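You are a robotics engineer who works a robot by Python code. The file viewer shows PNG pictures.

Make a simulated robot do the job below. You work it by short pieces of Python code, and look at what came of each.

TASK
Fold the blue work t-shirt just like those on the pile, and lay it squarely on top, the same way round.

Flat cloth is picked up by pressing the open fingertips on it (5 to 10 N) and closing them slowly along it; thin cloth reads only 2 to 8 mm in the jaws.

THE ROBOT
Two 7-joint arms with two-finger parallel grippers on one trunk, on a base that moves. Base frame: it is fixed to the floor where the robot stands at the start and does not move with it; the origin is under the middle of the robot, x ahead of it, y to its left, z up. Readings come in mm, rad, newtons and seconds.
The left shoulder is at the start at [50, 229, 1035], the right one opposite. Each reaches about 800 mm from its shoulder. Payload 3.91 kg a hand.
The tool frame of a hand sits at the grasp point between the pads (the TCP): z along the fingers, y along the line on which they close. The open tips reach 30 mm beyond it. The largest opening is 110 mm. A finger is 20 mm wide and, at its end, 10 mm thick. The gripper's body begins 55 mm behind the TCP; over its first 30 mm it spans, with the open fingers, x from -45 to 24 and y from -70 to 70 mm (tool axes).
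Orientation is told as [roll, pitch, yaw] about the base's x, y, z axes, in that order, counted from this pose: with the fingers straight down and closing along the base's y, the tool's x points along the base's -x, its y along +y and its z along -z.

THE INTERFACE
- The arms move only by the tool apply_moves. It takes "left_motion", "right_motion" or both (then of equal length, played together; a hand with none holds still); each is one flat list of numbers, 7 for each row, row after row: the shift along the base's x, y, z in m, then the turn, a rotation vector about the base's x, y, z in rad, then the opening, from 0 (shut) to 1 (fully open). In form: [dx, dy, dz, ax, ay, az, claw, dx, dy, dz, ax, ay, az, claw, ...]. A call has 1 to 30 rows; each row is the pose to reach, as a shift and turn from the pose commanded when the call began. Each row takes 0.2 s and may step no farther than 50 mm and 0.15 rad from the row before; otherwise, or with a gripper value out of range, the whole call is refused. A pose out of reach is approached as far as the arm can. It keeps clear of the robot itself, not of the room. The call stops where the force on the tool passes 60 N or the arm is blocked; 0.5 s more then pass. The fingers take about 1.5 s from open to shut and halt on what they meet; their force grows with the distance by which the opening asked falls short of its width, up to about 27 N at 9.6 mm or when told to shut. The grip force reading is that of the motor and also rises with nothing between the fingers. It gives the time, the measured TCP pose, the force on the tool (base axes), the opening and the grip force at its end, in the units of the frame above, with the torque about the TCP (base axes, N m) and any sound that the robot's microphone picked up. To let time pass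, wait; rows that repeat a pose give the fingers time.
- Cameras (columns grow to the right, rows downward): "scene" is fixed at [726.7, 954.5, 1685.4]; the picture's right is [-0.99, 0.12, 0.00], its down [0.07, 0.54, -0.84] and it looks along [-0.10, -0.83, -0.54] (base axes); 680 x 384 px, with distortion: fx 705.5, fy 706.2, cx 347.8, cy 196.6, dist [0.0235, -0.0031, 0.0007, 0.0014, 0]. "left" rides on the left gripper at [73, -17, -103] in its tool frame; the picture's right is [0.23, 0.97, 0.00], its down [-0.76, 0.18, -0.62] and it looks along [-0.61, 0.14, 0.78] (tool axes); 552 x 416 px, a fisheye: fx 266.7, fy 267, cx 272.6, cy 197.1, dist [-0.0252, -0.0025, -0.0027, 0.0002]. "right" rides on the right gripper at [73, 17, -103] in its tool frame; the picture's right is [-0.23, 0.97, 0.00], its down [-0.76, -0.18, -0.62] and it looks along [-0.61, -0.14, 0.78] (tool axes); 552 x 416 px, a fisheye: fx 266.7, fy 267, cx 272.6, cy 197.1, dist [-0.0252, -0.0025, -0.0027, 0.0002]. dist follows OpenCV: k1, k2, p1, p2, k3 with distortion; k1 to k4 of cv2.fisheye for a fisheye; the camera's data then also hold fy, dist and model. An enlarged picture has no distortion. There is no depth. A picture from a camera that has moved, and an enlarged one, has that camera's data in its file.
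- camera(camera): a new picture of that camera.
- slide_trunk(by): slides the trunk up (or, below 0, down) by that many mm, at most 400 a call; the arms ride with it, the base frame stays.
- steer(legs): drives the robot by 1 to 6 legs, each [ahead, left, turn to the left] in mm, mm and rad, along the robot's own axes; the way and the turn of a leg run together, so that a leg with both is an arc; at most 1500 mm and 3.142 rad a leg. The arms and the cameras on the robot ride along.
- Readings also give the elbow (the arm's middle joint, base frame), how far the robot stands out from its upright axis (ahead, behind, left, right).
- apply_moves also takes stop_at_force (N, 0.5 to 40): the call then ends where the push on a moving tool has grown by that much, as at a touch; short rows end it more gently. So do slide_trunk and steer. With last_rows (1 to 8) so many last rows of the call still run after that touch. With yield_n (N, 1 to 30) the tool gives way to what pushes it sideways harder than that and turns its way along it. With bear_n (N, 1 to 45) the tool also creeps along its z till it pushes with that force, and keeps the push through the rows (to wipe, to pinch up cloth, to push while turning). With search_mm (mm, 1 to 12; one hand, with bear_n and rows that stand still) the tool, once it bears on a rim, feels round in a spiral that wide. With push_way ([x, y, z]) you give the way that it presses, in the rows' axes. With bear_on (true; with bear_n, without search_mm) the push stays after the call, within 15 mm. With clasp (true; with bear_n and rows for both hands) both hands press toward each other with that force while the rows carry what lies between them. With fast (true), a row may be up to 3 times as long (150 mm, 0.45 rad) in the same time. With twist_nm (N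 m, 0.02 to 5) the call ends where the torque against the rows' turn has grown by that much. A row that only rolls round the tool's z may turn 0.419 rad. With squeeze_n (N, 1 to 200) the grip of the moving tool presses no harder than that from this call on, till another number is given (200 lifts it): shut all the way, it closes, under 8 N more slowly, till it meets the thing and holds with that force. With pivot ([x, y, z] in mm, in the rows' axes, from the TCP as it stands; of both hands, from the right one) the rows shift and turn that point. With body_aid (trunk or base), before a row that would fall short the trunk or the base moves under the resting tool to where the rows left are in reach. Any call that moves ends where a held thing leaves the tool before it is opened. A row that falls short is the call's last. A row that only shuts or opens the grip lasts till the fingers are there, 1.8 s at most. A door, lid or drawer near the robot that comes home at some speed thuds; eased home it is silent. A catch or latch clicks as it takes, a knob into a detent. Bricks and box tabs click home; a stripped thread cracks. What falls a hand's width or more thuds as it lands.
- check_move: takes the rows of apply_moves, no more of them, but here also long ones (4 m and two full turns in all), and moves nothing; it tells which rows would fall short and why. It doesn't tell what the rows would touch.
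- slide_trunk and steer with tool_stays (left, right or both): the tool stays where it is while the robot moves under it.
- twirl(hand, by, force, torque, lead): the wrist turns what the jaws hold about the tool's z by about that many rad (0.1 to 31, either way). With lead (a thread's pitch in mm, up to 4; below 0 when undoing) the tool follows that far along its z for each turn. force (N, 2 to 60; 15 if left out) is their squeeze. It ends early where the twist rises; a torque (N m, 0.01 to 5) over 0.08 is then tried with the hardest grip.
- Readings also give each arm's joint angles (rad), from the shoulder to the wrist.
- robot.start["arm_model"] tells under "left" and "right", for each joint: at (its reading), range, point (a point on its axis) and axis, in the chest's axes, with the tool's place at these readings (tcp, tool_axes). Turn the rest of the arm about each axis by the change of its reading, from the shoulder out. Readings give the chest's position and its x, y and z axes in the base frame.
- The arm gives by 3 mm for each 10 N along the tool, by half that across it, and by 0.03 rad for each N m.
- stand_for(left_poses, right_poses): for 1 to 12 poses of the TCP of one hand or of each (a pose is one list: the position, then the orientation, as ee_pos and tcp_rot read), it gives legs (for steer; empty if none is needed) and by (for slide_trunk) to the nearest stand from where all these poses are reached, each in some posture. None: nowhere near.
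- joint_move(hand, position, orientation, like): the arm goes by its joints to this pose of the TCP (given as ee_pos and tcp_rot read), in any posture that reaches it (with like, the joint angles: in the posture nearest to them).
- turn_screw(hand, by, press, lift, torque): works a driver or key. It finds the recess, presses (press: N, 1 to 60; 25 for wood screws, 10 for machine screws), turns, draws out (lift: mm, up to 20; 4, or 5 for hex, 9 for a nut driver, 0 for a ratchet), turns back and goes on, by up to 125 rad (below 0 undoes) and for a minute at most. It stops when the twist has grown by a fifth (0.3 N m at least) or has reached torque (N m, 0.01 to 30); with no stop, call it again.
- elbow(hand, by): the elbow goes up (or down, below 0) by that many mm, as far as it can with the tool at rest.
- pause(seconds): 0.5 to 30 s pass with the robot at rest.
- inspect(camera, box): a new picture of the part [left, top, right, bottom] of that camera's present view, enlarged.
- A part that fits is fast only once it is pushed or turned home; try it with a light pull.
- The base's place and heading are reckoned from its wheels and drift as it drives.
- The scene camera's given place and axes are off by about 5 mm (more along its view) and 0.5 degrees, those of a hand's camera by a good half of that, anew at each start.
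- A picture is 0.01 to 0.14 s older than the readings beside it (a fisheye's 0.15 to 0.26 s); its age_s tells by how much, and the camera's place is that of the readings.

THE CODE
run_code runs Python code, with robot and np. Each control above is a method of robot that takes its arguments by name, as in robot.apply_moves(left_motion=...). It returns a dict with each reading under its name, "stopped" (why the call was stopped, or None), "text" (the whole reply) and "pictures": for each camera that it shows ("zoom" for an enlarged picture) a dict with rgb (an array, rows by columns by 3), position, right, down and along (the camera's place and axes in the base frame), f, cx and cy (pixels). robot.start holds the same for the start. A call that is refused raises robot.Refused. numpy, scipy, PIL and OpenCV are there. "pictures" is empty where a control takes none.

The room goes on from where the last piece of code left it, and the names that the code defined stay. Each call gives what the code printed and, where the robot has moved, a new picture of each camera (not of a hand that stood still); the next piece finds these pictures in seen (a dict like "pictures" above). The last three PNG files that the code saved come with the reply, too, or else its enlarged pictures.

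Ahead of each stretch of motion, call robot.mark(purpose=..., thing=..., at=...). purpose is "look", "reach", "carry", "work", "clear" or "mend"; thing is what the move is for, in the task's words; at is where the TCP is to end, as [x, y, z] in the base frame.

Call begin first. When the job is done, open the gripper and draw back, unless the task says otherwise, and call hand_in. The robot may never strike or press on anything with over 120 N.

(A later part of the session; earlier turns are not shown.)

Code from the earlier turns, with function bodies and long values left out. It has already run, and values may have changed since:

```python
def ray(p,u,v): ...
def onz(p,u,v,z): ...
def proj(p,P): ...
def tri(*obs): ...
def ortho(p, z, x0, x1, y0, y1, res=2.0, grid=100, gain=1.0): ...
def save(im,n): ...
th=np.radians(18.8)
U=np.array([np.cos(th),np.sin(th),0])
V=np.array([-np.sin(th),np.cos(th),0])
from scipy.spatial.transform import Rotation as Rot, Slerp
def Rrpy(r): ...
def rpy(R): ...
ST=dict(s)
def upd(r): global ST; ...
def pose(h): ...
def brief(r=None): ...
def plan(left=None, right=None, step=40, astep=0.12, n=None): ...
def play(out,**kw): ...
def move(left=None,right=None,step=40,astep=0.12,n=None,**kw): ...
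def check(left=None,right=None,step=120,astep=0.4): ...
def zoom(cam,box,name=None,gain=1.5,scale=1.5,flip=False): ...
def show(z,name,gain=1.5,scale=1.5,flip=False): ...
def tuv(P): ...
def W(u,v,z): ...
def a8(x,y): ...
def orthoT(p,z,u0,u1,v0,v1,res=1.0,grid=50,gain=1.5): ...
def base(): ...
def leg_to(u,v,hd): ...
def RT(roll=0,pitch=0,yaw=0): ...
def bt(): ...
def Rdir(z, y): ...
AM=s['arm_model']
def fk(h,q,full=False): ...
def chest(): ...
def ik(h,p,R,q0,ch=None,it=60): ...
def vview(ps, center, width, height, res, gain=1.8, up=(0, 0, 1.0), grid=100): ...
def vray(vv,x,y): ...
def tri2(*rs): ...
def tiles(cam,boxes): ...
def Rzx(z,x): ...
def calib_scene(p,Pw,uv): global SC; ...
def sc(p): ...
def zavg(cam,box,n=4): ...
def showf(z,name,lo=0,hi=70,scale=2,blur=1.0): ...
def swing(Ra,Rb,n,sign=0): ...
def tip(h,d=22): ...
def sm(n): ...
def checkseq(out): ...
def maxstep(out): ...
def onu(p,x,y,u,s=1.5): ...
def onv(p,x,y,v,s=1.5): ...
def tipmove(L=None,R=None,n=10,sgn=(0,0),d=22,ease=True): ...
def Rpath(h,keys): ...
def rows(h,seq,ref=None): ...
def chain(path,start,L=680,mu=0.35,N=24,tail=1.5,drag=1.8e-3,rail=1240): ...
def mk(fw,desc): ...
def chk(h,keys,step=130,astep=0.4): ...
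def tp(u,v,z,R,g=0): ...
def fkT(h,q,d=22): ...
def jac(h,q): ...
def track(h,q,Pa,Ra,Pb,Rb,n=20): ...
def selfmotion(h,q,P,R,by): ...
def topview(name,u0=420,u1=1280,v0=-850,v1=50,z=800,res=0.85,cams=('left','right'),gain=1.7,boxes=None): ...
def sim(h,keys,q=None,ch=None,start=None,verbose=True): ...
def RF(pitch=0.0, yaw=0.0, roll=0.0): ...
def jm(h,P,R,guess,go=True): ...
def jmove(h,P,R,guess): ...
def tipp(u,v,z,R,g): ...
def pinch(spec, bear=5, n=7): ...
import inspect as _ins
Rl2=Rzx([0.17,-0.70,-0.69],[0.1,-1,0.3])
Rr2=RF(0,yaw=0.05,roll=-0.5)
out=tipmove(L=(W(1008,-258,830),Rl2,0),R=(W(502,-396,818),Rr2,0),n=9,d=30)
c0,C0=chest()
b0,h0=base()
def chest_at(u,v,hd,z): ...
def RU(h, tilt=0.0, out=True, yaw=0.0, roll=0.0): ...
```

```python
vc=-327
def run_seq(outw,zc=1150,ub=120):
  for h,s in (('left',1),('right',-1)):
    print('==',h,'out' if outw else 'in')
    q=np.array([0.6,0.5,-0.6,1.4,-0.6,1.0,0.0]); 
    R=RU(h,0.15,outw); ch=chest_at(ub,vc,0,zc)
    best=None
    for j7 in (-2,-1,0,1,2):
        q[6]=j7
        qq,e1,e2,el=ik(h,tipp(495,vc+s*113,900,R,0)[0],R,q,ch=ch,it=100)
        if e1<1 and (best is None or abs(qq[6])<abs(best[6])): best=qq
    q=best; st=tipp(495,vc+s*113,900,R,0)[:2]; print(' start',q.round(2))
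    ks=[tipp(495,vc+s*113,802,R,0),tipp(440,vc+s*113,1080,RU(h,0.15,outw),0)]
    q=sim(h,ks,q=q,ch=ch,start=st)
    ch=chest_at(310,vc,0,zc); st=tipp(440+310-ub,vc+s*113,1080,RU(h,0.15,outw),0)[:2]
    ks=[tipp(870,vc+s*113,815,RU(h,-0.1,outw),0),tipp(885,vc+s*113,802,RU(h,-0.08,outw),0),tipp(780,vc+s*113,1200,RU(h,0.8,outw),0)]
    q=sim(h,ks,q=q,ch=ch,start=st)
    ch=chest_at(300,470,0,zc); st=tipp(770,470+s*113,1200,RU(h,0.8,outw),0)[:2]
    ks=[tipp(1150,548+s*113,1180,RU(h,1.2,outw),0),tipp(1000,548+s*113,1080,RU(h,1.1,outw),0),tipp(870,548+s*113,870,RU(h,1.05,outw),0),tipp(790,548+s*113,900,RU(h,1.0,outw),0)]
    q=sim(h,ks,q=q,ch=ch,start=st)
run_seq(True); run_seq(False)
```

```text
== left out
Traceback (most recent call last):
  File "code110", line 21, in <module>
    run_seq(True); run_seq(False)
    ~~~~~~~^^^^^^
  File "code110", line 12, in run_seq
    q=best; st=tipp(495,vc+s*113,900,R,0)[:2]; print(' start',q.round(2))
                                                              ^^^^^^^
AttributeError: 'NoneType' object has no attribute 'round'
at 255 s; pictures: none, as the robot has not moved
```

```python
rng=np.random.default_rng(0)
def sols(h,P,R,ch,N=60):
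    lim=np.array(AM[h]['range']);o=[]
    for i in range(N):
        q=np.array([rng.uniform(0,1.5),rng.uniform(0,1.0),rng.uniform(-1.6,0),rng.uniform(1,2),rng.uniform(-2,1),rng.uniform(0,1.8),rng.uniform(-2.5,2.5)])
        qq,e1,e2,el=ik(h,P,R,q,ch=ch,it=80)
        if e1<1 and e2<0.01 and qq[1]<1.4 and qq[5]>0: o.append((qq,el))
    return o
for outw in (True,False):
  for zc in (1080,1150,1220):
    h='left';R=RU(h,0.15,outw)
    o=sols(h,tipp(495,vc+113,900,R,0)[0],R,chest_at(120,vc,0,zc),N=25)
    o.sort(key=lambda x:x[1][2])
    print(outw,zc,len(o))
    for qq,el in o[::max(1,len(o)//3)]: print('   ',qq.round(2),el.round())
```

```text
True 1080 6
    [ 2.46  0.38 -2.39  2.19 -1.16  0.85  2.93] [ 368.    7. 1298.]
    [ 2.51  0.33 -2.45  2.19 -1.09  0.78  2.88] [ 360.   -9. 1312.]
    [ 2.56  0.27 -2.51  2.19 -1.02  0.71  2.83] [ 351.  -25. 1324.]
True 1150 7
    [ 0.94  0.56 -1.01  2.19 -2.09  1.98  2.91] [398.  54. 998.]
    [ 0.96  0.57 -1.04  2.19 -2.07  1.95  2.92] [ 400.   58. 1005.]
    [ 0.99  0.58 -1.07  2.19 -2.05  1.93  2.93] [ 402.   60. 1011.]
    [ 0.99  0.59 -1.08  2.19 -2.05  1.92  2.94] [ 402.   61. 1012.]
True 1220 3
    [ 0.66  0.52 -0.94  2.13 -2.38  1.93  2.73] [ 351.   43. 1007.]
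    [ 2.04  0.3  -2.48  2.13 -1.73  0.73 -2.95] [ 446.  -15. 1343.]
    [ 2.09  0.24 -2.53  2.13 -1.71  0.65 -2.93] [ 444.  -33. 1357.]
False 1080 19
    [ 1.26  0.6  -1.1   2.19 -1.78  1.94 -0.11] [ 429.   63. 1007.]
    [ 1.51  0.67 -1.36  2.19 -1.67  1.73 -0.07] [ 428.   80. 1067.]
    [ 1.86  0.67 -1.74  2.19 -1.53  1.44 -0.06] [ 418.   82. 1149.]
    [ 2.41  0.43 -2.34  2.19 -1.21  0.91 -0.18] [ 375.   19. 1286.]
False 1150 12
    [ 0.98  0.58 -1.06  2.19 -2.06  1.94 -0.21] [ 401.   59. 1008.]
    [ 1.33  0.68 -1.43  2.19 -1.88  1.66 -0.09] [ 420.   82. 1092.]
    [ 1.55  0.68 -1.67  2.19 -1.8   1.49 -0.04] [ 426.   83. 1143.]
False 1220 18
    [ 0.66  0.52 -0.95  2.13 -2.38  1.93 -0.4 ] [ 352.   44. 1008.]
    [ 1.06  0.66 -1.39  2.13 -2.13  1.64 -0.16] [ 398.   79. 1098.]
    [ 1.37  0.67 -1.72  2.13 -2.01  1.42 -0.05] [ 422.   80. 1165.]
at 255 s; pictures: none, as the robot has not moved
```

```python
def RU(h,tilt=0.,yaw=0.,lean=0.):
    # closing along u, camera inward; tips lean forward by tilt and inward by lean
    s=(1 if h=='left' else -1)
    return RT(0,-tilt,yaw)@RT(-s*lean,0,0)@RT().T@RT()@RT().T@RT()@np.eye(3)@RT().T@RT()@np.diag([-1.,-1,1])@Rot.from_euler('z',s*np.pi/2).as_matrix() if False else \
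        Rzx([np.sin(tilt)*np.cos(lean),-s*np.sin(lean),-np.cos(tilt)*np.cos(lean)],[np.sin(yaw)*s,-s*np.cos(yaw),0])
def RU(h,tilt=0.,lean=0.,yaw=0.):
    s=(1 if h=='left' else -1)
    R=Rzx([np.sin(tilt)*np.cos(lean),-s*np.sin(lean),-np.cos(tilt)*np.cos(lean)],[0,-s,0])
    return Rot.from_euler('z',yaw).as_matrix()@R
print(tuv(RU('left',0.2,0.1)[:,0]).round(2),tuv(RU('left',0.2,0.1)[:,1]).round(2),tuv(RU('left',0.2,0.1)[:,2]).round(2))
def run_seq(zc=1150,ub=60):
  for h,s in (('left',1),('right',-1)):
    print('==',h)
    R=RU(h,0.15); ch=chest_at(ub,vc,0,zc)
    q,e1,e2,el=ik(h,tipp(495,vc+s*113,900,R,0)[0],R,np.array([1.2,0.6,-1.2,2.1,-1.9,1.7,-0.1]),ch=ch,it=100)
    st=tipp(495,vc+s*113,900,R,0)[:2]; print(' start',q.round(2),round(e1,1))
    ks=[tipp(495,vc+s*113,802,R,0),tipp(440,vc+s*113,1080,RU(h,0.3),0)]
    q=sim(h,ks,q=q,ch=ch,start=st)
    ch=chest_at(300,vc,0,zc); st=tipp(440+300-ub,vc+s*113,1080,RU(h,0.3),0)[:2]
    ks=[tipp(870,vc+s*113,815,RU(h,-0.1),0),tipp(885,vc+s*113,802,RU(h,-0.08),0),tipp(800,vc+s*113,1200,RU(h,0.8),0)]
    q=sim(h,ks,q=q,ch=ch,start=st)
    ch=chest_at(290,470,0,zc); st=tipp(790,470+s*113,1200,RU(h,0.8),0)[:2]
    ks=[tipp(1150,548+s*113,1180,RU(h,1.2),0),tipp(1000,548+s*113,1080,RU(h,1.1),0),tipp(870,548+s*113,870,RU(h,1.05),0),tipp(790,548+s*113,900,RU(h,1.0),0)]
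    q=sim(h,ks,q=q,ch=ch,start=st)
run_seq(1080);run_seq(1150)
```

```text
[-0.02 -1.    0.1 ] [-0.98  0.   -0.2 ] [ 0.2  -0.1  -0.98]
== left
 start [ 1.35  0.59 -1.18  1.97 -1.8   1.84 -0.28] 0.1
  left [ 1.18  0.61 -1.31  1.95 -2.    1.67 -0.31] elbow [359.  66. 983.] err 0.0 max j2 0.61
  left [ 1.84  0.58 -1.11  2.03 -1.39  1.98 -0.09] elbow [ 370.   58. 1161.] err 0.0 max j2 0.62
  left [ 1.41  0.27 -1.42  1.   -1.69  1.65 -0.85] elbow [ 653.  -32. 1036.] err 0.0 max j2 0.58
  left [ 1.4   0.23 -1.43  0.9  -1.71  1.61 -0.9 ] elbow [ 654.  -44. 1032.] err 0.1 max j2 0.26
  left [ 2.01  0.53 -1.17  1.78 -1.84  1.83 -0.42] elbow [ 600.   44. 1205.] err 0.1 max j2 0.54
  left [ 1.82  0.04 -1.23  0.21 -2.12  0.66 -1.31] elbow [ 641.  693. 1162.] err 15.1 max j2 0.54
  left [ 1.65  0.64 -1.37  1.5  -2.39  1.11 -0.6 ] elbow [ 602.  870. 1104.] err 15.1 max j2 0.64
  left [ 1.84  0.74 -2.24  2.03 -2.82  1.05  0.34] elbow [ 575.  902. 1127.] err 15.1 max j2 0.87
  left [ 1.96  0.86 -2.25  2.35 -2.74  1.22  0.32] elbow [ 546.  925. 1150.] err 15.1 max j2 0.86
== right
 start [ 1.35  0.59 -1.18  1.97 -1.8   1.84 -0.29] 0.1
  right [ 1.18  0.62 -1.31  1.95 -2.    1.66 -0.32] elbow [ 355. -719.  983.] err 0.0 max j2 0.62
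  right [ 1.84  0.59 -1.11  2.03 -1.39  1.97 -0.1 ] elbow [ 366. -711. 1160.] err 0.0 max j2 0.63
  right [ 1.41  0.28 -1.42  0.99 -1.69  1.65 -0.86] elbow [ 651. -619. 1036.] err 0.0 max j2 0.59
  right [ 1.4   0.23 -1.43  0.9  -1.71  1.61 -0.92] elbow [ 653. -607. 1032.] err 0.1 max j2 0.27
  right [ 2.01  0.54 -1.17  1.78 -1.84  1.83 -0.43] elbow [ 596. -697. 1204.] err 0.1 max j2 0.55
  right [ 1.78 -0.17 -1.13  0.26 -2.5   0.69 -0.97] elbow [ 634.  314. 1151.] err 37.6 max j2 0.51
  right [ 1.84  0.24 -1.67  1.29 -2.32  1.12 -0.31] elbow [ 635.  187. 1161.] err 37.6 max j2 0.24
  right [ 1.56  0.36 -1.88  1.84 -2.75  1.36  0.23] elbow [ 637.  151. 1070.] err 37.6 max j2 0.36
  right [ 1.61  0.39 -1.83  2.12 -2.64  1.59  0.28] elbow [ 634.  144. 1088.] err 37.6 max j2 0.39
== left
 start [ 1.22  0.61 -1.27  1.97 -1.95  1.72 -0.3 ] 0.0
  left [ 1.06  0.6  -1.39  1.88 -2.14  1.54 -0.33] elbow [ 347.   64. 1024.] err 0.0 max j2 0.61
  left [ 1.62  0.59 -1.1   2.17 -1.56  1.96 -0.04] elbow [ 378.   63. 1173.] err 0.0 max j2 0.64
  left [ 1.27  0.23 -1.38  0.92 -1.81  1.57 -0.9 ] elbow [ 646.  -44. 1064.] err 0.1 max j2 0.6
  left [ 1.27  0.18 -1.39  0.8  -1.83  1.52 -0.97] elbow [ 648.  -60. 1062.] err 0.1 max j2 0.22
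  left [ 1.81  0.57 -1.14  1.96 -1.97  1.83 -0.34] elbow [ 613.   55. 1223.] err 0.1 max j2 0.57
  left [ 1.72 -0.   -1.17  0.13 -2.17  0.58 -1.34] elbow [ 647.  681. 1205.] err 2.4 max j2 0.58
  left [ 1.47  0.66 -1.33  1.55 -2.55  1.07 -0.53] elbow [ 599.  875. 1129.] err 2.4 max j2 0.66
  left [ 1.88  0.47 -2.54  1.91 -2.82  1.01  0.67] elbow [ 616.  830. 1221.] err 18.3 max j2 0.79
  left [ 1.99  0.58 -2.54  2.25 -2.82  1.18  0.66] elbow [ 591.  862. 1242.] err 18.3 max j2 0.58
== right
 start [ 1.22  0.62 -1.27  1.97 -1.95  1.72 -0.31] 0.0
  right [ 1.06  0.61 -1.39  1.88 -2.14  1.53 -0.34] elbow [ 343. -716. 1024.] err 0.0 max j2 0.62
  right [ 1.62  0.61 -1.1   2.17 -1.56  1.95 -0.06] elbow [ 374. -717. 1173.] err 0.0 max j2 0.65
  right [ 1.28  0.24 -1.38  0.91 -1.81  1.57 -0.92] elbow [ 644. -608. 1065.] err 0.1 max j2 0.62
  right [ 1.27  0.18 -1.39  0.79 -1.82  1.52 -0.98] elbow [ 646. -592. 1062.] err 0.1 max j2 0.22
  right [ 1.81  0.58 -1.14  1.96 -1.97  1.82 -0.35] elbow [ 609. -709. 1222.] err 0.1 max j2 0.58
  right [ 1.69 -0.2  -1.13  0.22 -2.57  0.63 -0.92] elbow [ 638.  322. 1193.] err 26.2 max j2 0.56
  right [ 1.73  0.26 -1.71  1.34 -2.47  1.09 -0.19] elbow [ 642.  182. 1195.] err 26.2 max j2 0.26
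  right [ 1.55  0.26 -2.11  1.74 -2.83  1.27  0.45] elbow [ 644.  180. 1134.] err 26.2 max j2 0.34
  right [ 1.61  0.3  -2.07  2.05 -2.74  1.49  0.49] elbow [ 642.  169. 1154.] err 26.2 max j2 0.3
at 255 s; pictures: none, as the robot has not moved
```

```python
def bodyP(a,l,z):
    p,h=base(); return p+np.array([a*np.cos(h)-l*np.sin(h),a*np.sin(h)+l*np.cos(h),z])
hd=base()[1]-th
pl,Rl=pose('left');pr,Rr=pose('right')
RL=RU('left',0.15,0.05,hd);RR=RU('right',0.15,0.05,hd)
kl=[(pl-Rl[:,2]*6+[0,0,2],Rl,0.3),(pl-Rl[:,2]*50+[0,0,12],Rl,0.35),(pl-Rl[:,2]*60+[0,0,55]-U*40,Rl,0.4),(bodyP(430,120,930),RL,0.45)]
kr=[(pr+V*6+[0,0,7],Rr,0.28),(pr+V*36+[0,0,38],Rr,0.32),(pr+V*25+[0,0,80],Rr,0.4),(bodyP(430,-120,930),RR,0.45)]
sim('left',kl);sim('right',kr)
out=plan(kl,kr,step=42,astep=0.13,n=[3,2,2,8]); print(len(out['left'])); checkseq(out)
```

```text
left [ 0.84  1.25 -0.83  1.01 -1.06  1.06 -1.28] elbow [ 690.    5. 1017.] err 0.0 max j2 1.25
  left [ 0.84  1.36 -0.81  1.08 -1.01  1.11 -1.26] elbow [ 679.   30. 1039.] err 0.2 max j2 1.36
  left [ 0.8   1.57 -0.8   1.35 -0.92  1.06 -1.15] elbow [ 650.   69. 1081.] err 0.2 max j2 1.57
  left [ 1.25  0.6  -1.06  1.99 -1.84  1.87 -0.32] elbow [ 723. -200. 1005.] err 0.2 max j2 1.59
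  right [ 1.44 -0.37 -1.7   1.71 -1.84  1.98  1.28] elbow [ 412. -576. 1042.] err 1.9 max j2 0
  right [ 1.49 -0.37 -1.61  1.76 -1.78  1.98  1.3 ] elbow [ 413. -577. 1056.] err 17.9 max j2 0
  right [ 1.65 -0.37 -1.56  1.75 -1.64  1.98  1.3 ] elbow [ 413. -577. 1102.] err 17.9 max j2 0
  right [ 1.57  0.7  -1.45  1.99 -1.65  1.59 -0.29] elbow [ 179. -789. 1084.] err 17.9 max j2 0.7
18
right hand would fall short: row 4, 5, 6, 7 (row 4: joint 2, 6 at its end (1 is at the shoulder); short by 7.0 mm and 0.0 rad; another posture of the arm reaches the last pose; with body_aid the robot looks for a place from which the rows are in reach)
at 255 s; pictures: scene
```

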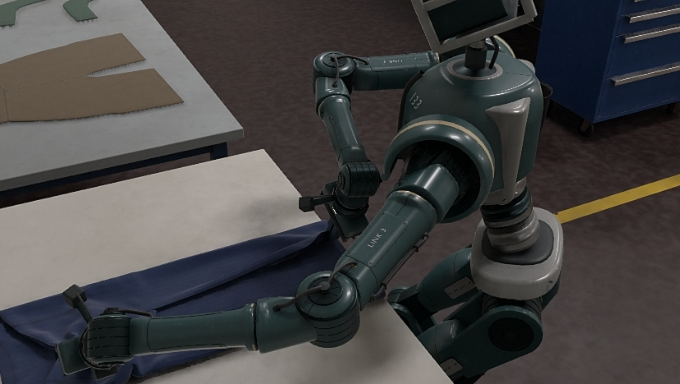

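```python
Rl3=Rzx([0.17,-0.58,-0.80],[0.1,-1,0.3]);Rl4=Rzx([0.17,-0.40,-0.90],[0,-1,0.3])
kl=[tipp(1007,-254,836,Rl,0.3),tipp(1002,-222,862,Rl3,0.35),tipp(990,-235,915,Rl4,0.4),(bodyP(430,120,930),RL,0.45)]
kr=[tipp(502,-389,826,RF(0,yaw=0.05,roll=-0.46),0.28),tipp(502,-362,850,RF(0,yaw=0.05,roll=-0.3),0.32),tipp(502,-375,892,RF(0,yaw=0.1,roll=-0.15),0.4),(bodyP(430,-120,930),RR,0.45)]
sim('left',kl);sim('right',kr)
out=plan(kl,kr,step=42,astep=0.13,n=[3,2,2,8]); print(len(out['left']))
if checkseq(out):
    robot.mark(purpose='clear',thing='blue t-shirt, right side folded',at=kr[-1][0].round().tolist())
    play({h:q[:7] for h,q in out.items()})
    o=topview('t',u0=420,u1=1250,v0=-650,v1=-50,z=803,res=0.9,cams=('left','right','scene'))
    bt()
```

```text
left [ 0.85  1.25 -0.83  1.01 -1.06  1.06 -1.28] elbow [ 690.    4. 1017.] err 0.0 max j2 1.25
  left [ 0.95  1.33 -0.88  1.09 -1.23  1.16 -1.13] elbow [ 686.   18. 1038.] err 0.0 max j2 1.33
  left [ 1.18  1.28 -0.91  1.19 -1.54  1.41 -0.96] elbow [6.980e+02 1.000e+00 1.052e+03] err 0.0 max j2 1.32
  left [ 1.32  0.63 -1.16  1.99 -1.79  1.8  -0.31] elbow [ 728. -194. 1025.] err 0.0 max j2 1.32
  right [ 1.49 -0.37 -1.71  1.71 -1.79  1.92  1.28] elbow [ 412. -578. 1054.] err 0.0 max j2 0
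  right [ 1.48 -0.35 -1.59  1.73 -1.74  1.89  1.27] elbow [ 410. -585. 1054.] err 0.2 max j2 0
  right [ 1.5  -0.22 -1.43  1.81 -1.67  1.88  1.17] elbow [ 396. -621. 1061.] err 0.2 max j2 0
  right [ 1.47  0.68 -1.33  1.99 -1.7   1.68 -0.3 ] elbow [ 182. -788. 1059.] err 0.2 max j2 0.68
18
every row is in reach
t 257.0 stop None base uv [ 232. -283.] hd -0.737 chest z 1078.8 out [550.0, 300.0, 630.0, 300.0]
  left [ 985.2 -223.2  942.6] [-0.18  0.42  1.55] F [-0.3  0.2 -0.3] w 44.1 gf 0.1 elbow [6.98e+02 1.00e+00 1.05e+03]
  right [ 502.  -371.5  920.1] [ 0.15  0.   -3.04] F [ 0.5 -0.1 -0.2] w 44.1 gf 0.2 elbow [ 393. -625. 1112.]
at 257 s; pictures: scene, right, left, t_left.png, t_right.png, t_scene.png
```

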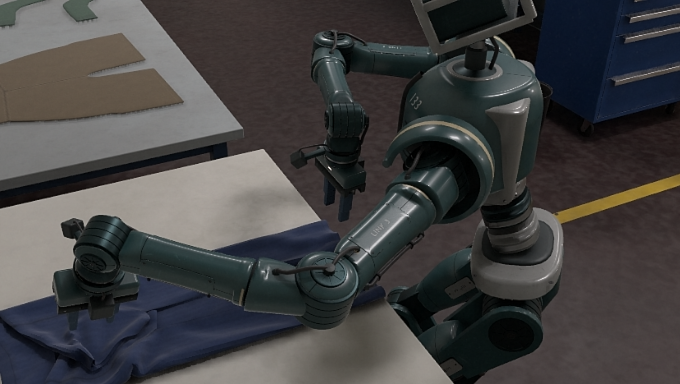

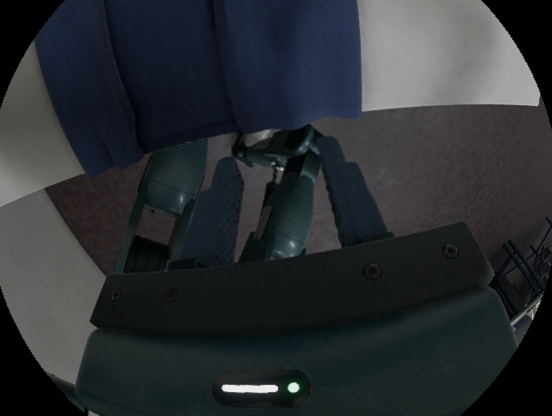

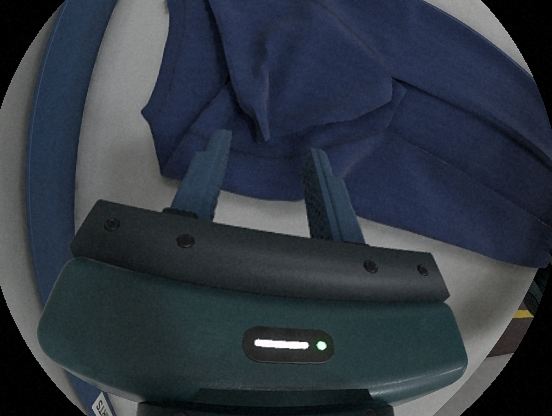

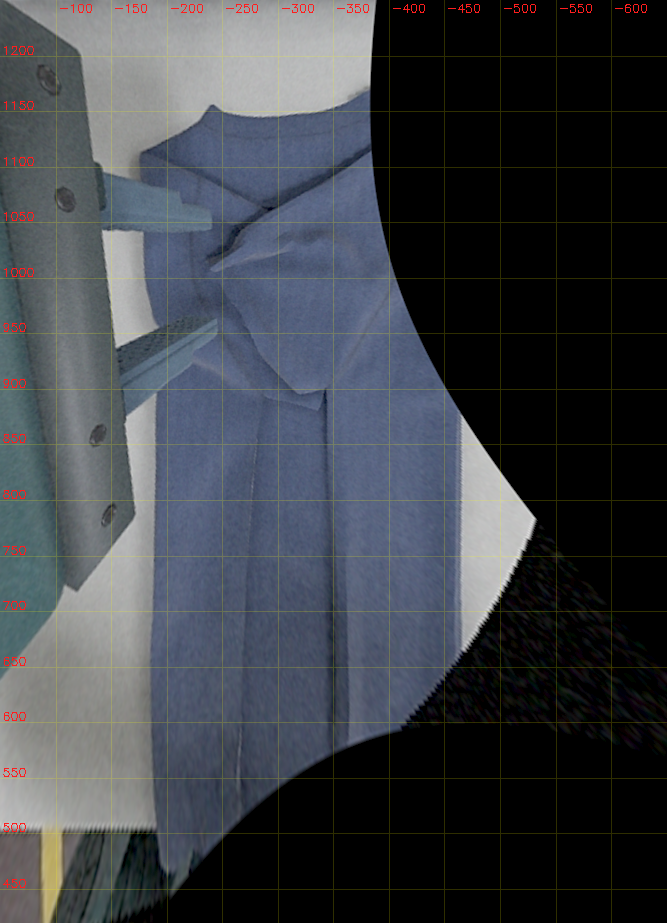

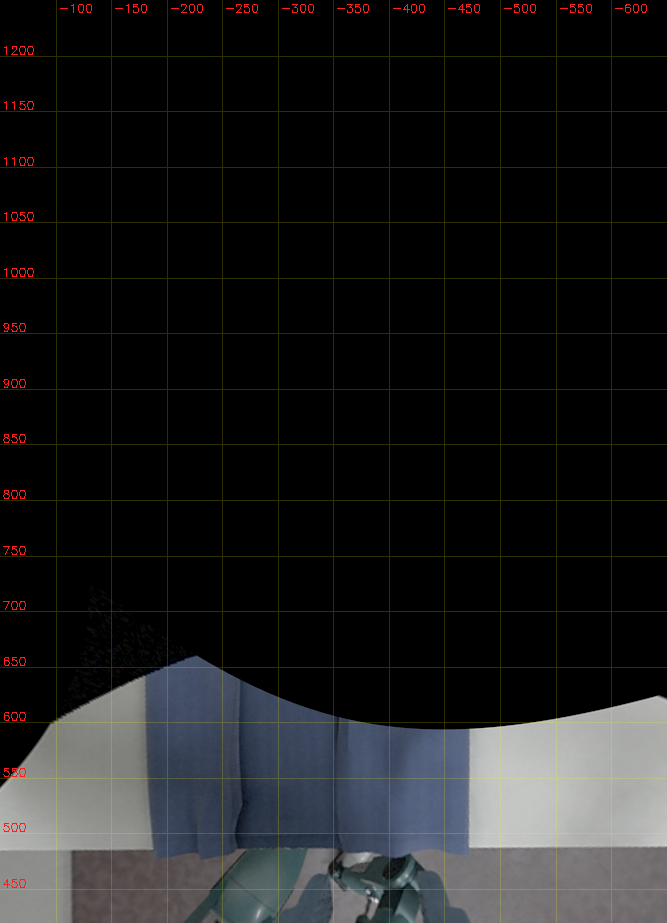

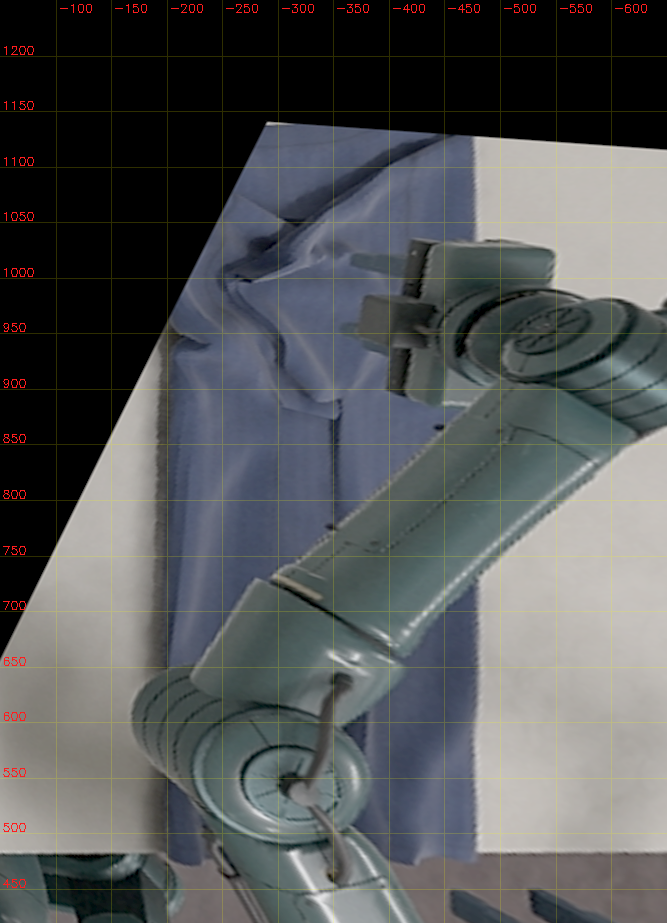

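```python
robot.mark(purpose='reach',thing='hem corners of the blue t-shirt',at=W(492,-329,830).round().tolist())
move(left=[kl[-1]],right=[kr[-1]],step=45,astep=0.14)
upd(robot.steer(legs=[leg_to(58,-329,0)])); bt(); print(ST['left_joint angles'],ST['right_joint angles'])
o=topview('t',u0=380,u1=1250,v0=-650,v1=-50,z=801,res=0.9,cams=('left','right','scene'))
```

```text
t 262.1 stop None base uv [  60. -327.] hd -0.026 chest z 1080.5 out [480.0, 300.0, 470.0, 470.0]
  left [ 493.3 -217.6  929.4] [-0.15  0.05  1.54] F [-0.6  0.2 -0.1] w 50.0 gf 0.1 elbow [ 376.   68. 1038.]
  right [ 488.5 -456.8  930.5] [ 0.15  0.05 -1.58] F [0.6 0.1 0.1] w 50.2 gf 0.0 elbow [ 352. -745. 1096.]
[1.379, 0.646, -1.223, 1.984, -1.754, 1.758, -0.298] [1.63, 0.696, -1.515, 1.988, -1.625, 1.55, -0.286]
at 262 s; pictures: scene, right, left, t_left.png, t_right.png, t_scene.png
```

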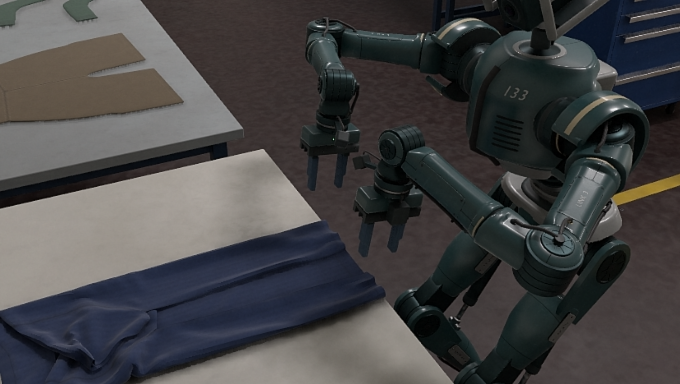

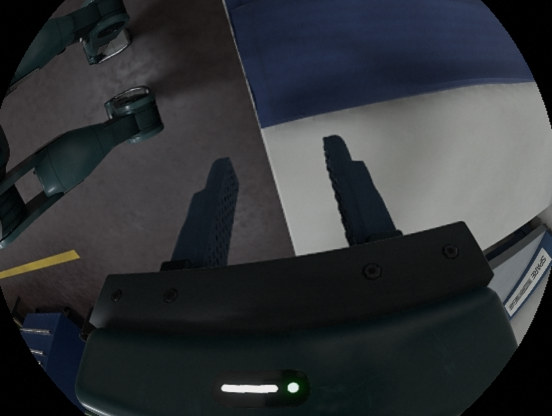

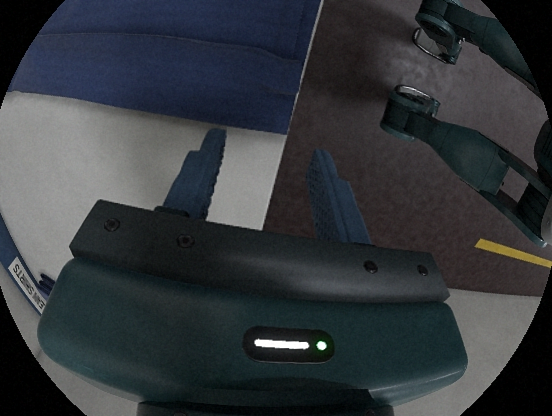

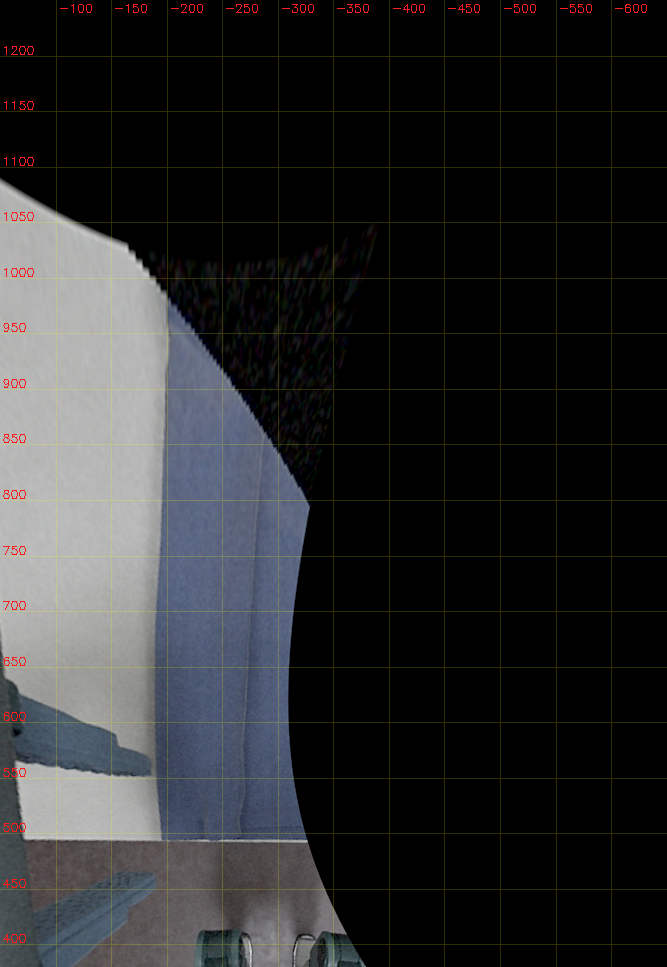

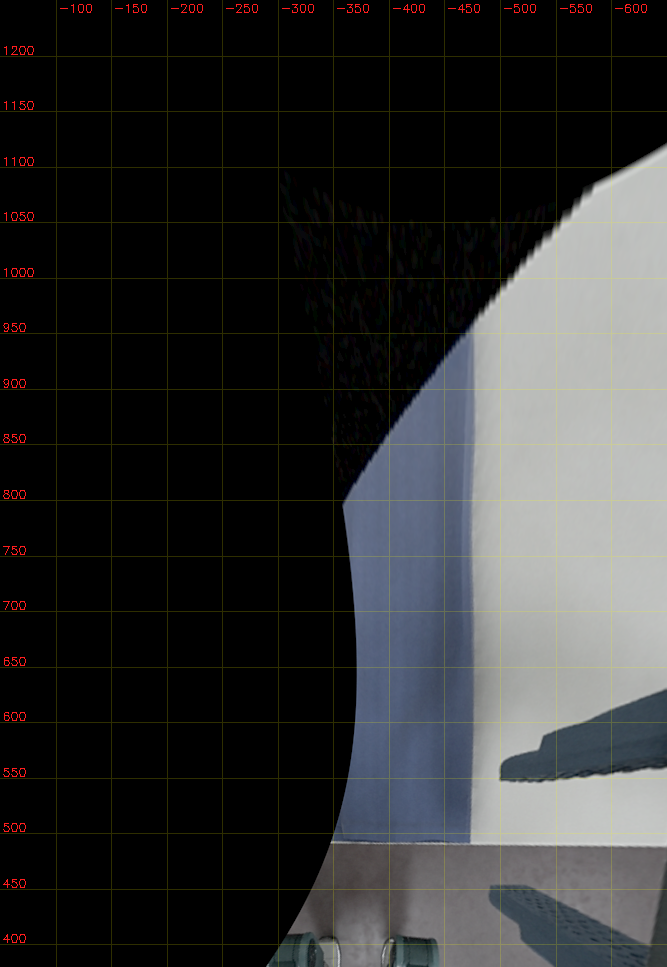

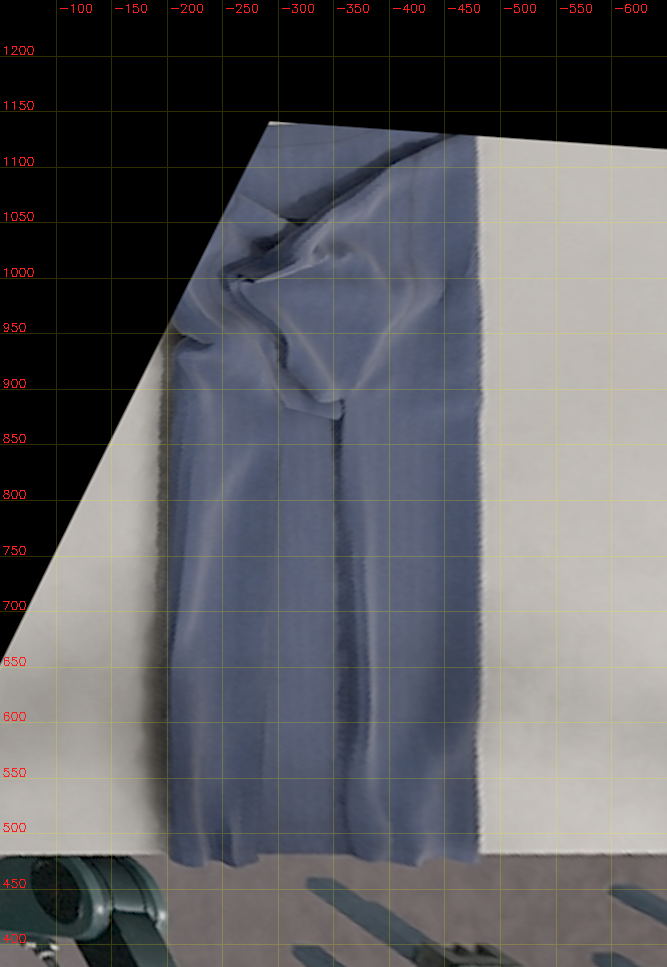

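```python
zl=zoom('left',[210,20,370,180],'zl.png',gain=1.7,scale=1.3)
zr=zoom('right',[180,30,340,190],'zr.png',gain=1.7,scale=1.3)
a=orthoT([zl],800,450,570,-280,-160,res=0.25,grid=10,gain=1.7); b=orthoT([zr],800,450,570,-505,-385,res=0.25,grid=10,gain=1.7)
save(np.hstack([a,b]),'ab.png')
```

```text
at 262 s; pictures: zl.png, zr.png, ab.png
```

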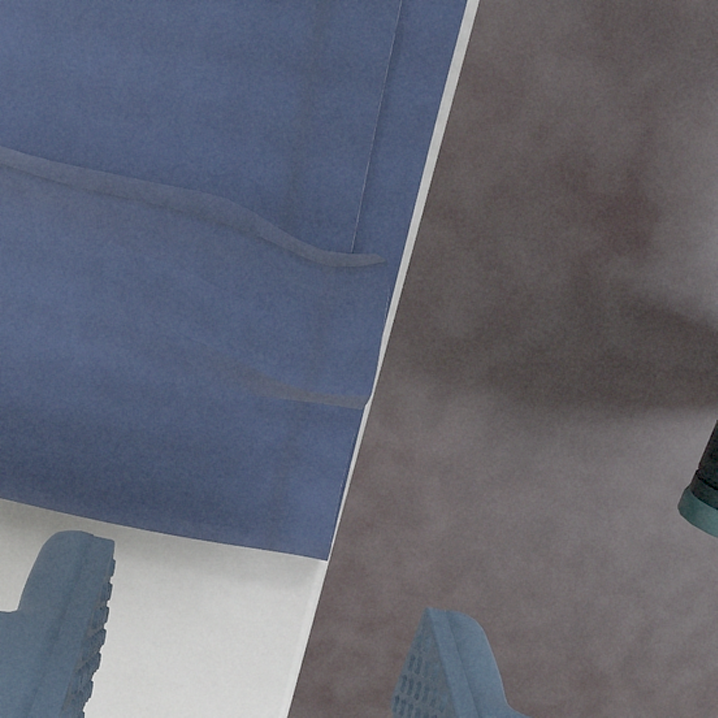

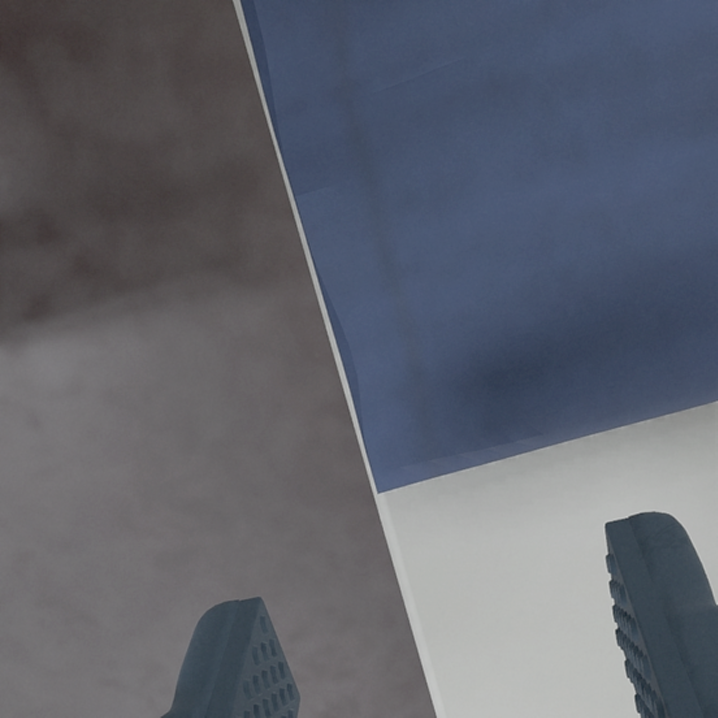

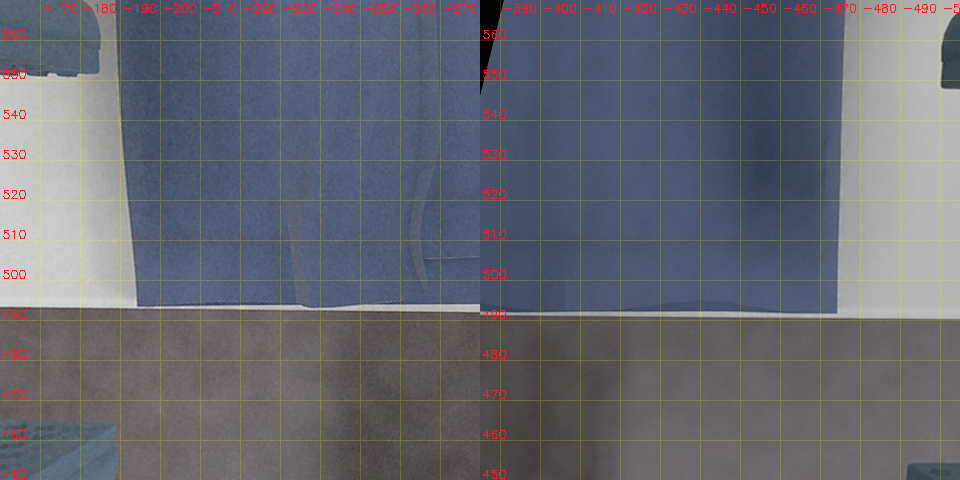

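```python
RL=RU('left',0.2,0.05,-0.01);RR=RU('right',0.2,0.05,-0.01);g=38/110
kl=[tipp(506.0,-224,812,RL,g)];kr=[tipp(504.0,-444,812,RR,g)]
out=tipmove(L=(W(506,-224,812),RL,g),R=(W(504,-444,812),RR,g),n=5,d=30)
if checkseq(out):
    play(out)
    move(left=[tipp(506,-224,795,RL,g)],right=[tipp(504,-444,795,RR,g)],step=4,stop_at_force=3)
    bt();print(tuv(tip('left',30)).round(1),tuv(tip('right',30)).round(1))
    zl=zoom('left',[180,60,380,260],'zl.png',gain=1.7,scale=1.3)
    zr=zoom('right',[170,60,370,260],'zr.png',gain=1.7,scale=1.3)
```

```text
every row is in reach
STOP stopped in row 4 (left hand): the force on the tool changed by as much as was asked; the commanded pose now lies on the row's line, as far along as the tool got
t 265.0 stop stopped in row 4 (left hand): the force on the tool changed by as much as was asked; the commanded pose now lies on the row's line, as far along as the tool got base uv [  59. -327.] hd -0.024 chest z 1080.5 out [480.0, 300.0, 470.0, 460.0]
  left [ 499.9 -222.7  836.1] [-0.2   0.04  1.55] F [-0.9  0.1  1.2] w 38.0 gf 0.1 elbow [364.  70. 995.]
  right [ 497.7 -445.8  834.8] [ 0.2   0.05 -1.57] F [0.4 0.4 0.1] w 38.2 gf 0.0 elbow [ 357. -736. 1049.]
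[ 505.8 -224.1  806.7] [ 503.7 -444.3  805.4]
at 265 s; pictures: scene, right, left, zl.png, zr.png
```

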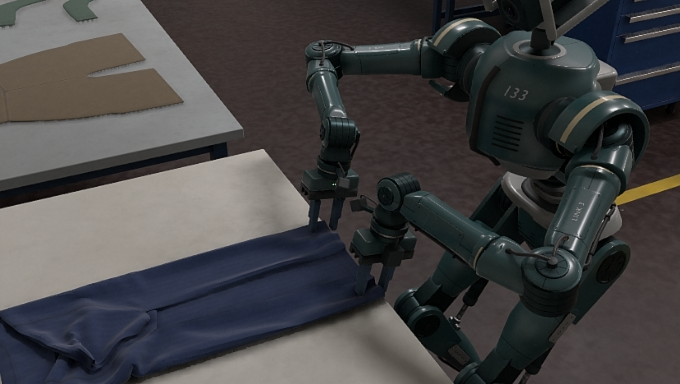

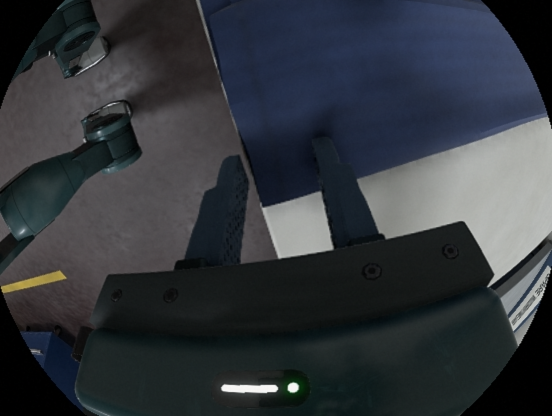

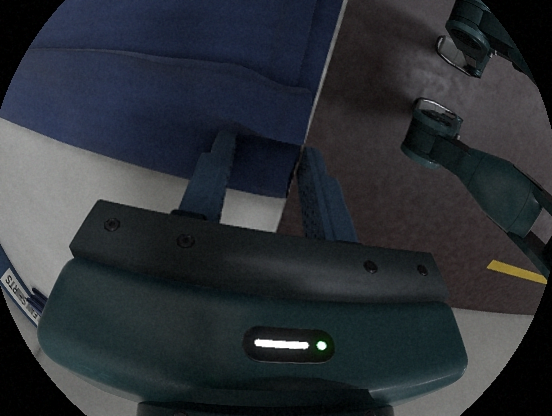

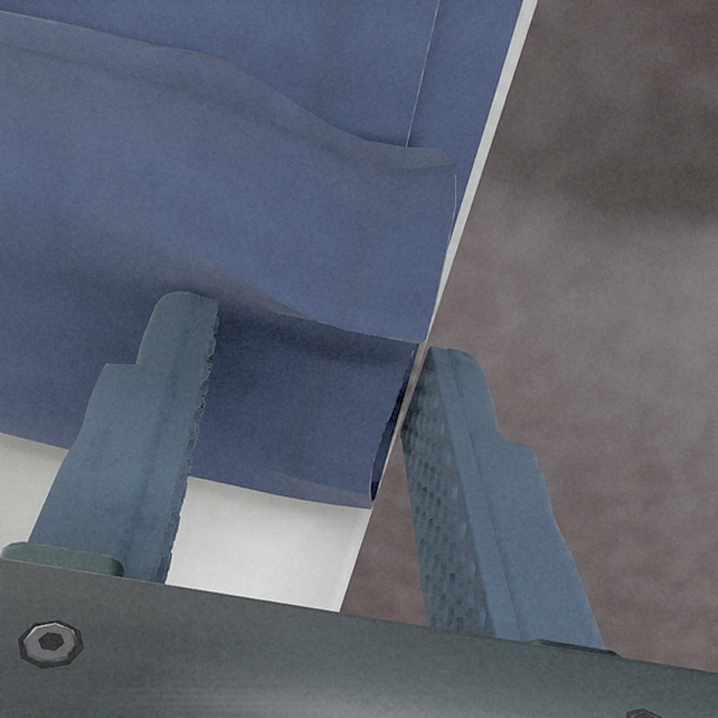

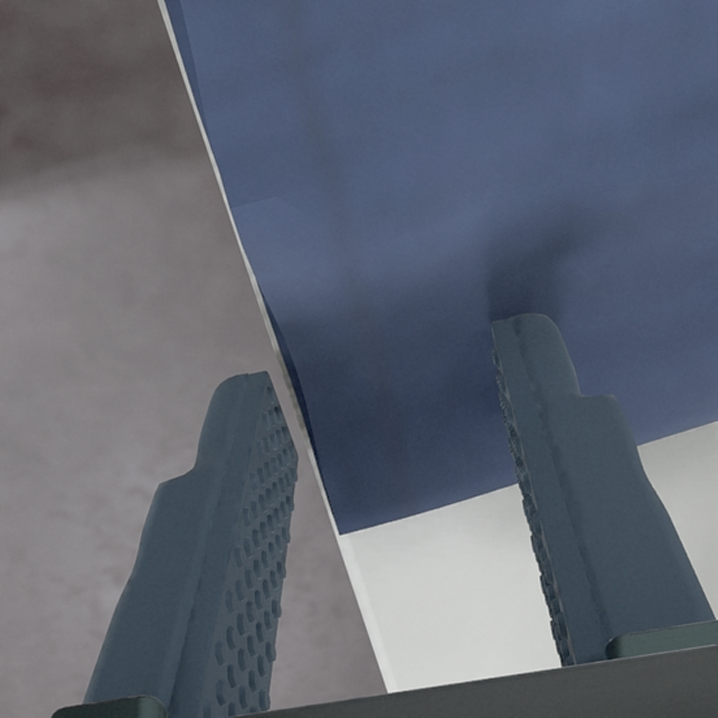

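```python
out={}
for h,du in (('left',-3.0),('right',-1.5)):
    T=tip(h,30);R2=RU(h,0.3,0.04,-0.01);R0=pose(h)[1];Rs,_=swing(R0,R2,3);seq=[]
    for k in range(3):
        f=(k+1)/3; seq.append((T+U*du*f+np.array([0,0,-2.5*f])-30*Rs[k][:,2],Rs[k],38/110))
    out[h]=seq
play(out,bear_n=5,push_way=[0,0,-1]); bt();print(tuv(tip('left',30)).round(1),tuv(tip('right',30)).round(1))
zl=zoom('left',[180,60,380,260],'zl.png',gain=1.7,scale=1.3)
zr=zoom('right',[170,60,370,260],'zr.png',gain=1.7,scale=1.3)
```

```text
Traceback (most recent call last):
  File "code118", line 7, in <module>
    play(out,bear_n=5,push_way=[0,0,-1]); bt();print(tuv(tip('left',30)).round(1),tuv(tip('right',30)).round(1))
    ~~~~^^^^^^^^^^^^^^^^^^^^^^^^^^^^^^^^
  File "code6", line 46, in play
    r=upd(robot.apply_moves(**a,**kw))
          ~~~~~~~~~~~~~~~~~^^^^^^^^^^
Refused: row 1 steps farther than a row can; nothing moved
at 265 s; pictures: scene
```

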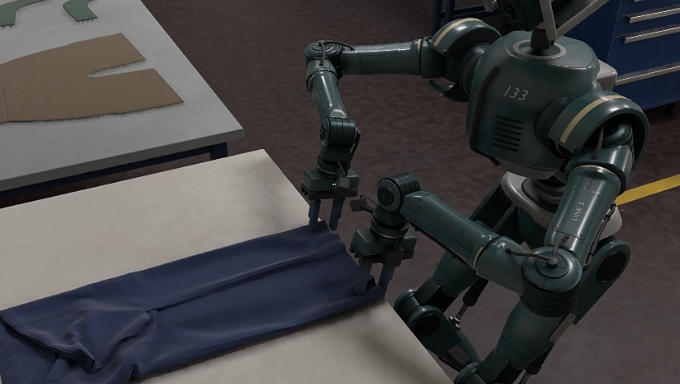

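```python
for h in out: print(h,np.array(rows(h,out[h])).reshape(-1,7).round(4))
print(U,V,ST['left_ee_pos'],ST['left_tcp_rot'],ST['stopped'])
```

```text
left [[-0.0019 -0.0007 -0.001  -0.1087  0.0613 -0.6516  0.3455]
 [-0.0037 -0.0014 -0.0021 -0.0865  0.035  -0.6523  0.3455]
 [-0.0056 -0.0021 -0.0032 -0.0643  0.0088 -0.6528  0.3455]]
right [[-0.0007 -0.0022 -0.0008 -0.0011 -0.0257  0.651   0.3455]
 [-0.0013 -0.0044 -0.0017  0.209  -0.085   0.0546  0.3455]
 [-0.0019 -0.0067 -0.0028  0.4097 -0.0954 -0.5478  0.3455]]
[0.94664926 0.3222657  0.        ] [-0.3222657   0.94664926  0.        ] [545.0, -49.7, 836.1] [-0.199, 0.045, 1.88] stopped in row 4 (left hand): the force on the tool changed by as much as was asked; the commanded pose now lies on the row's line, as far along as the tool got
at 265 s; pictures: none, as the robot has not moved
```

```python
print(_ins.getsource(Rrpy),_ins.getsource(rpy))
R0=np.diag([-1.,1,-1])
print(tuv(tip('left',30)).round(1),tuv(tip('right',30)).round(1))
names=set()
for k,f in list(globals().items()):
    if callable(f) and hasattr(f,'__code__'):
        names|={n for n in f.__code__.co_names if n in globals() and not callable(globals()[n])}
print(sorted(names))
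```

```text
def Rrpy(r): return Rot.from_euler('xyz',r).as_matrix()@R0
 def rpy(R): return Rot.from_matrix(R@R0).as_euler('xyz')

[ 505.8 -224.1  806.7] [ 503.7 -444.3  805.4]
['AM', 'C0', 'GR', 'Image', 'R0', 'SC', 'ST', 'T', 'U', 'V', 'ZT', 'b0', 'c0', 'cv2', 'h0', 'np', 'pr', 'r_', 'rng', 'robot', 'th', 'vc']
at 265 s; pictures: none, as the robot has not moved
```

```python
out={}
for h,du in (('left',-3.0),('right',-1.5)):
    Tt=tip(h,30);Rb_=RU(h,0.3,0.04,-0.01);Rs,_=swing(pose(h)[1],Rb_,3);seq=[]
    for k in range(3):
        f=(k+1)/3; seq.append((Tt+U*du*f+np.array([0,0,-2.5*f])-30*Rs[k][:,2],Rs[k],38/110))
    out[h]=seq; print(np.array(rows(h,seq)).reshape(-1,7).round(4)[-1])
play(out,bear_n=5,push_way=[0,0,-1]); bt();print(tuv(tip('left',30)).round(1),tuv(tip('right',30)).round(1))
zl=zoom('left',[180,60,380,260],'zl.png',gain=1.7,scale=1.3)
zr=zoom('right',[170,60,370,260],'zr.png',gain=1.7,scale=1.3)
```

```text
[-0.0056 -0.0021 -0.0032  0.0371 -0.0943  0.0013  0.3455]
[-0.0042 -0.001  -0.0032  0.0196 -0.097  -0.0032  0.3455]
t 266.1 stop None base uv [  59. -327.] hd -0.024 chest z 1080.6 out [470.0, 300.0, 470.0, 460.0]
  left [ 493.4 -223.1  831.7] [-0.3   0.04  1.55] F [-0.2 -0.   0.3] w 38.0 gf 0.4 elbow [358.  75. 991.]
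  right [ 494.1 -444.9  826.2] [ 0.3   0.04 -1.57] F [0.4 0.2 2.9] w 38.4 gf 0.1 elbow [ 355. -739. 1044.]
[ 502.3 -224.5  803.1] [ 503.  -443.7  797.6]
at 266 s; pictures: scene, right, left, zl.png, zr.png
```

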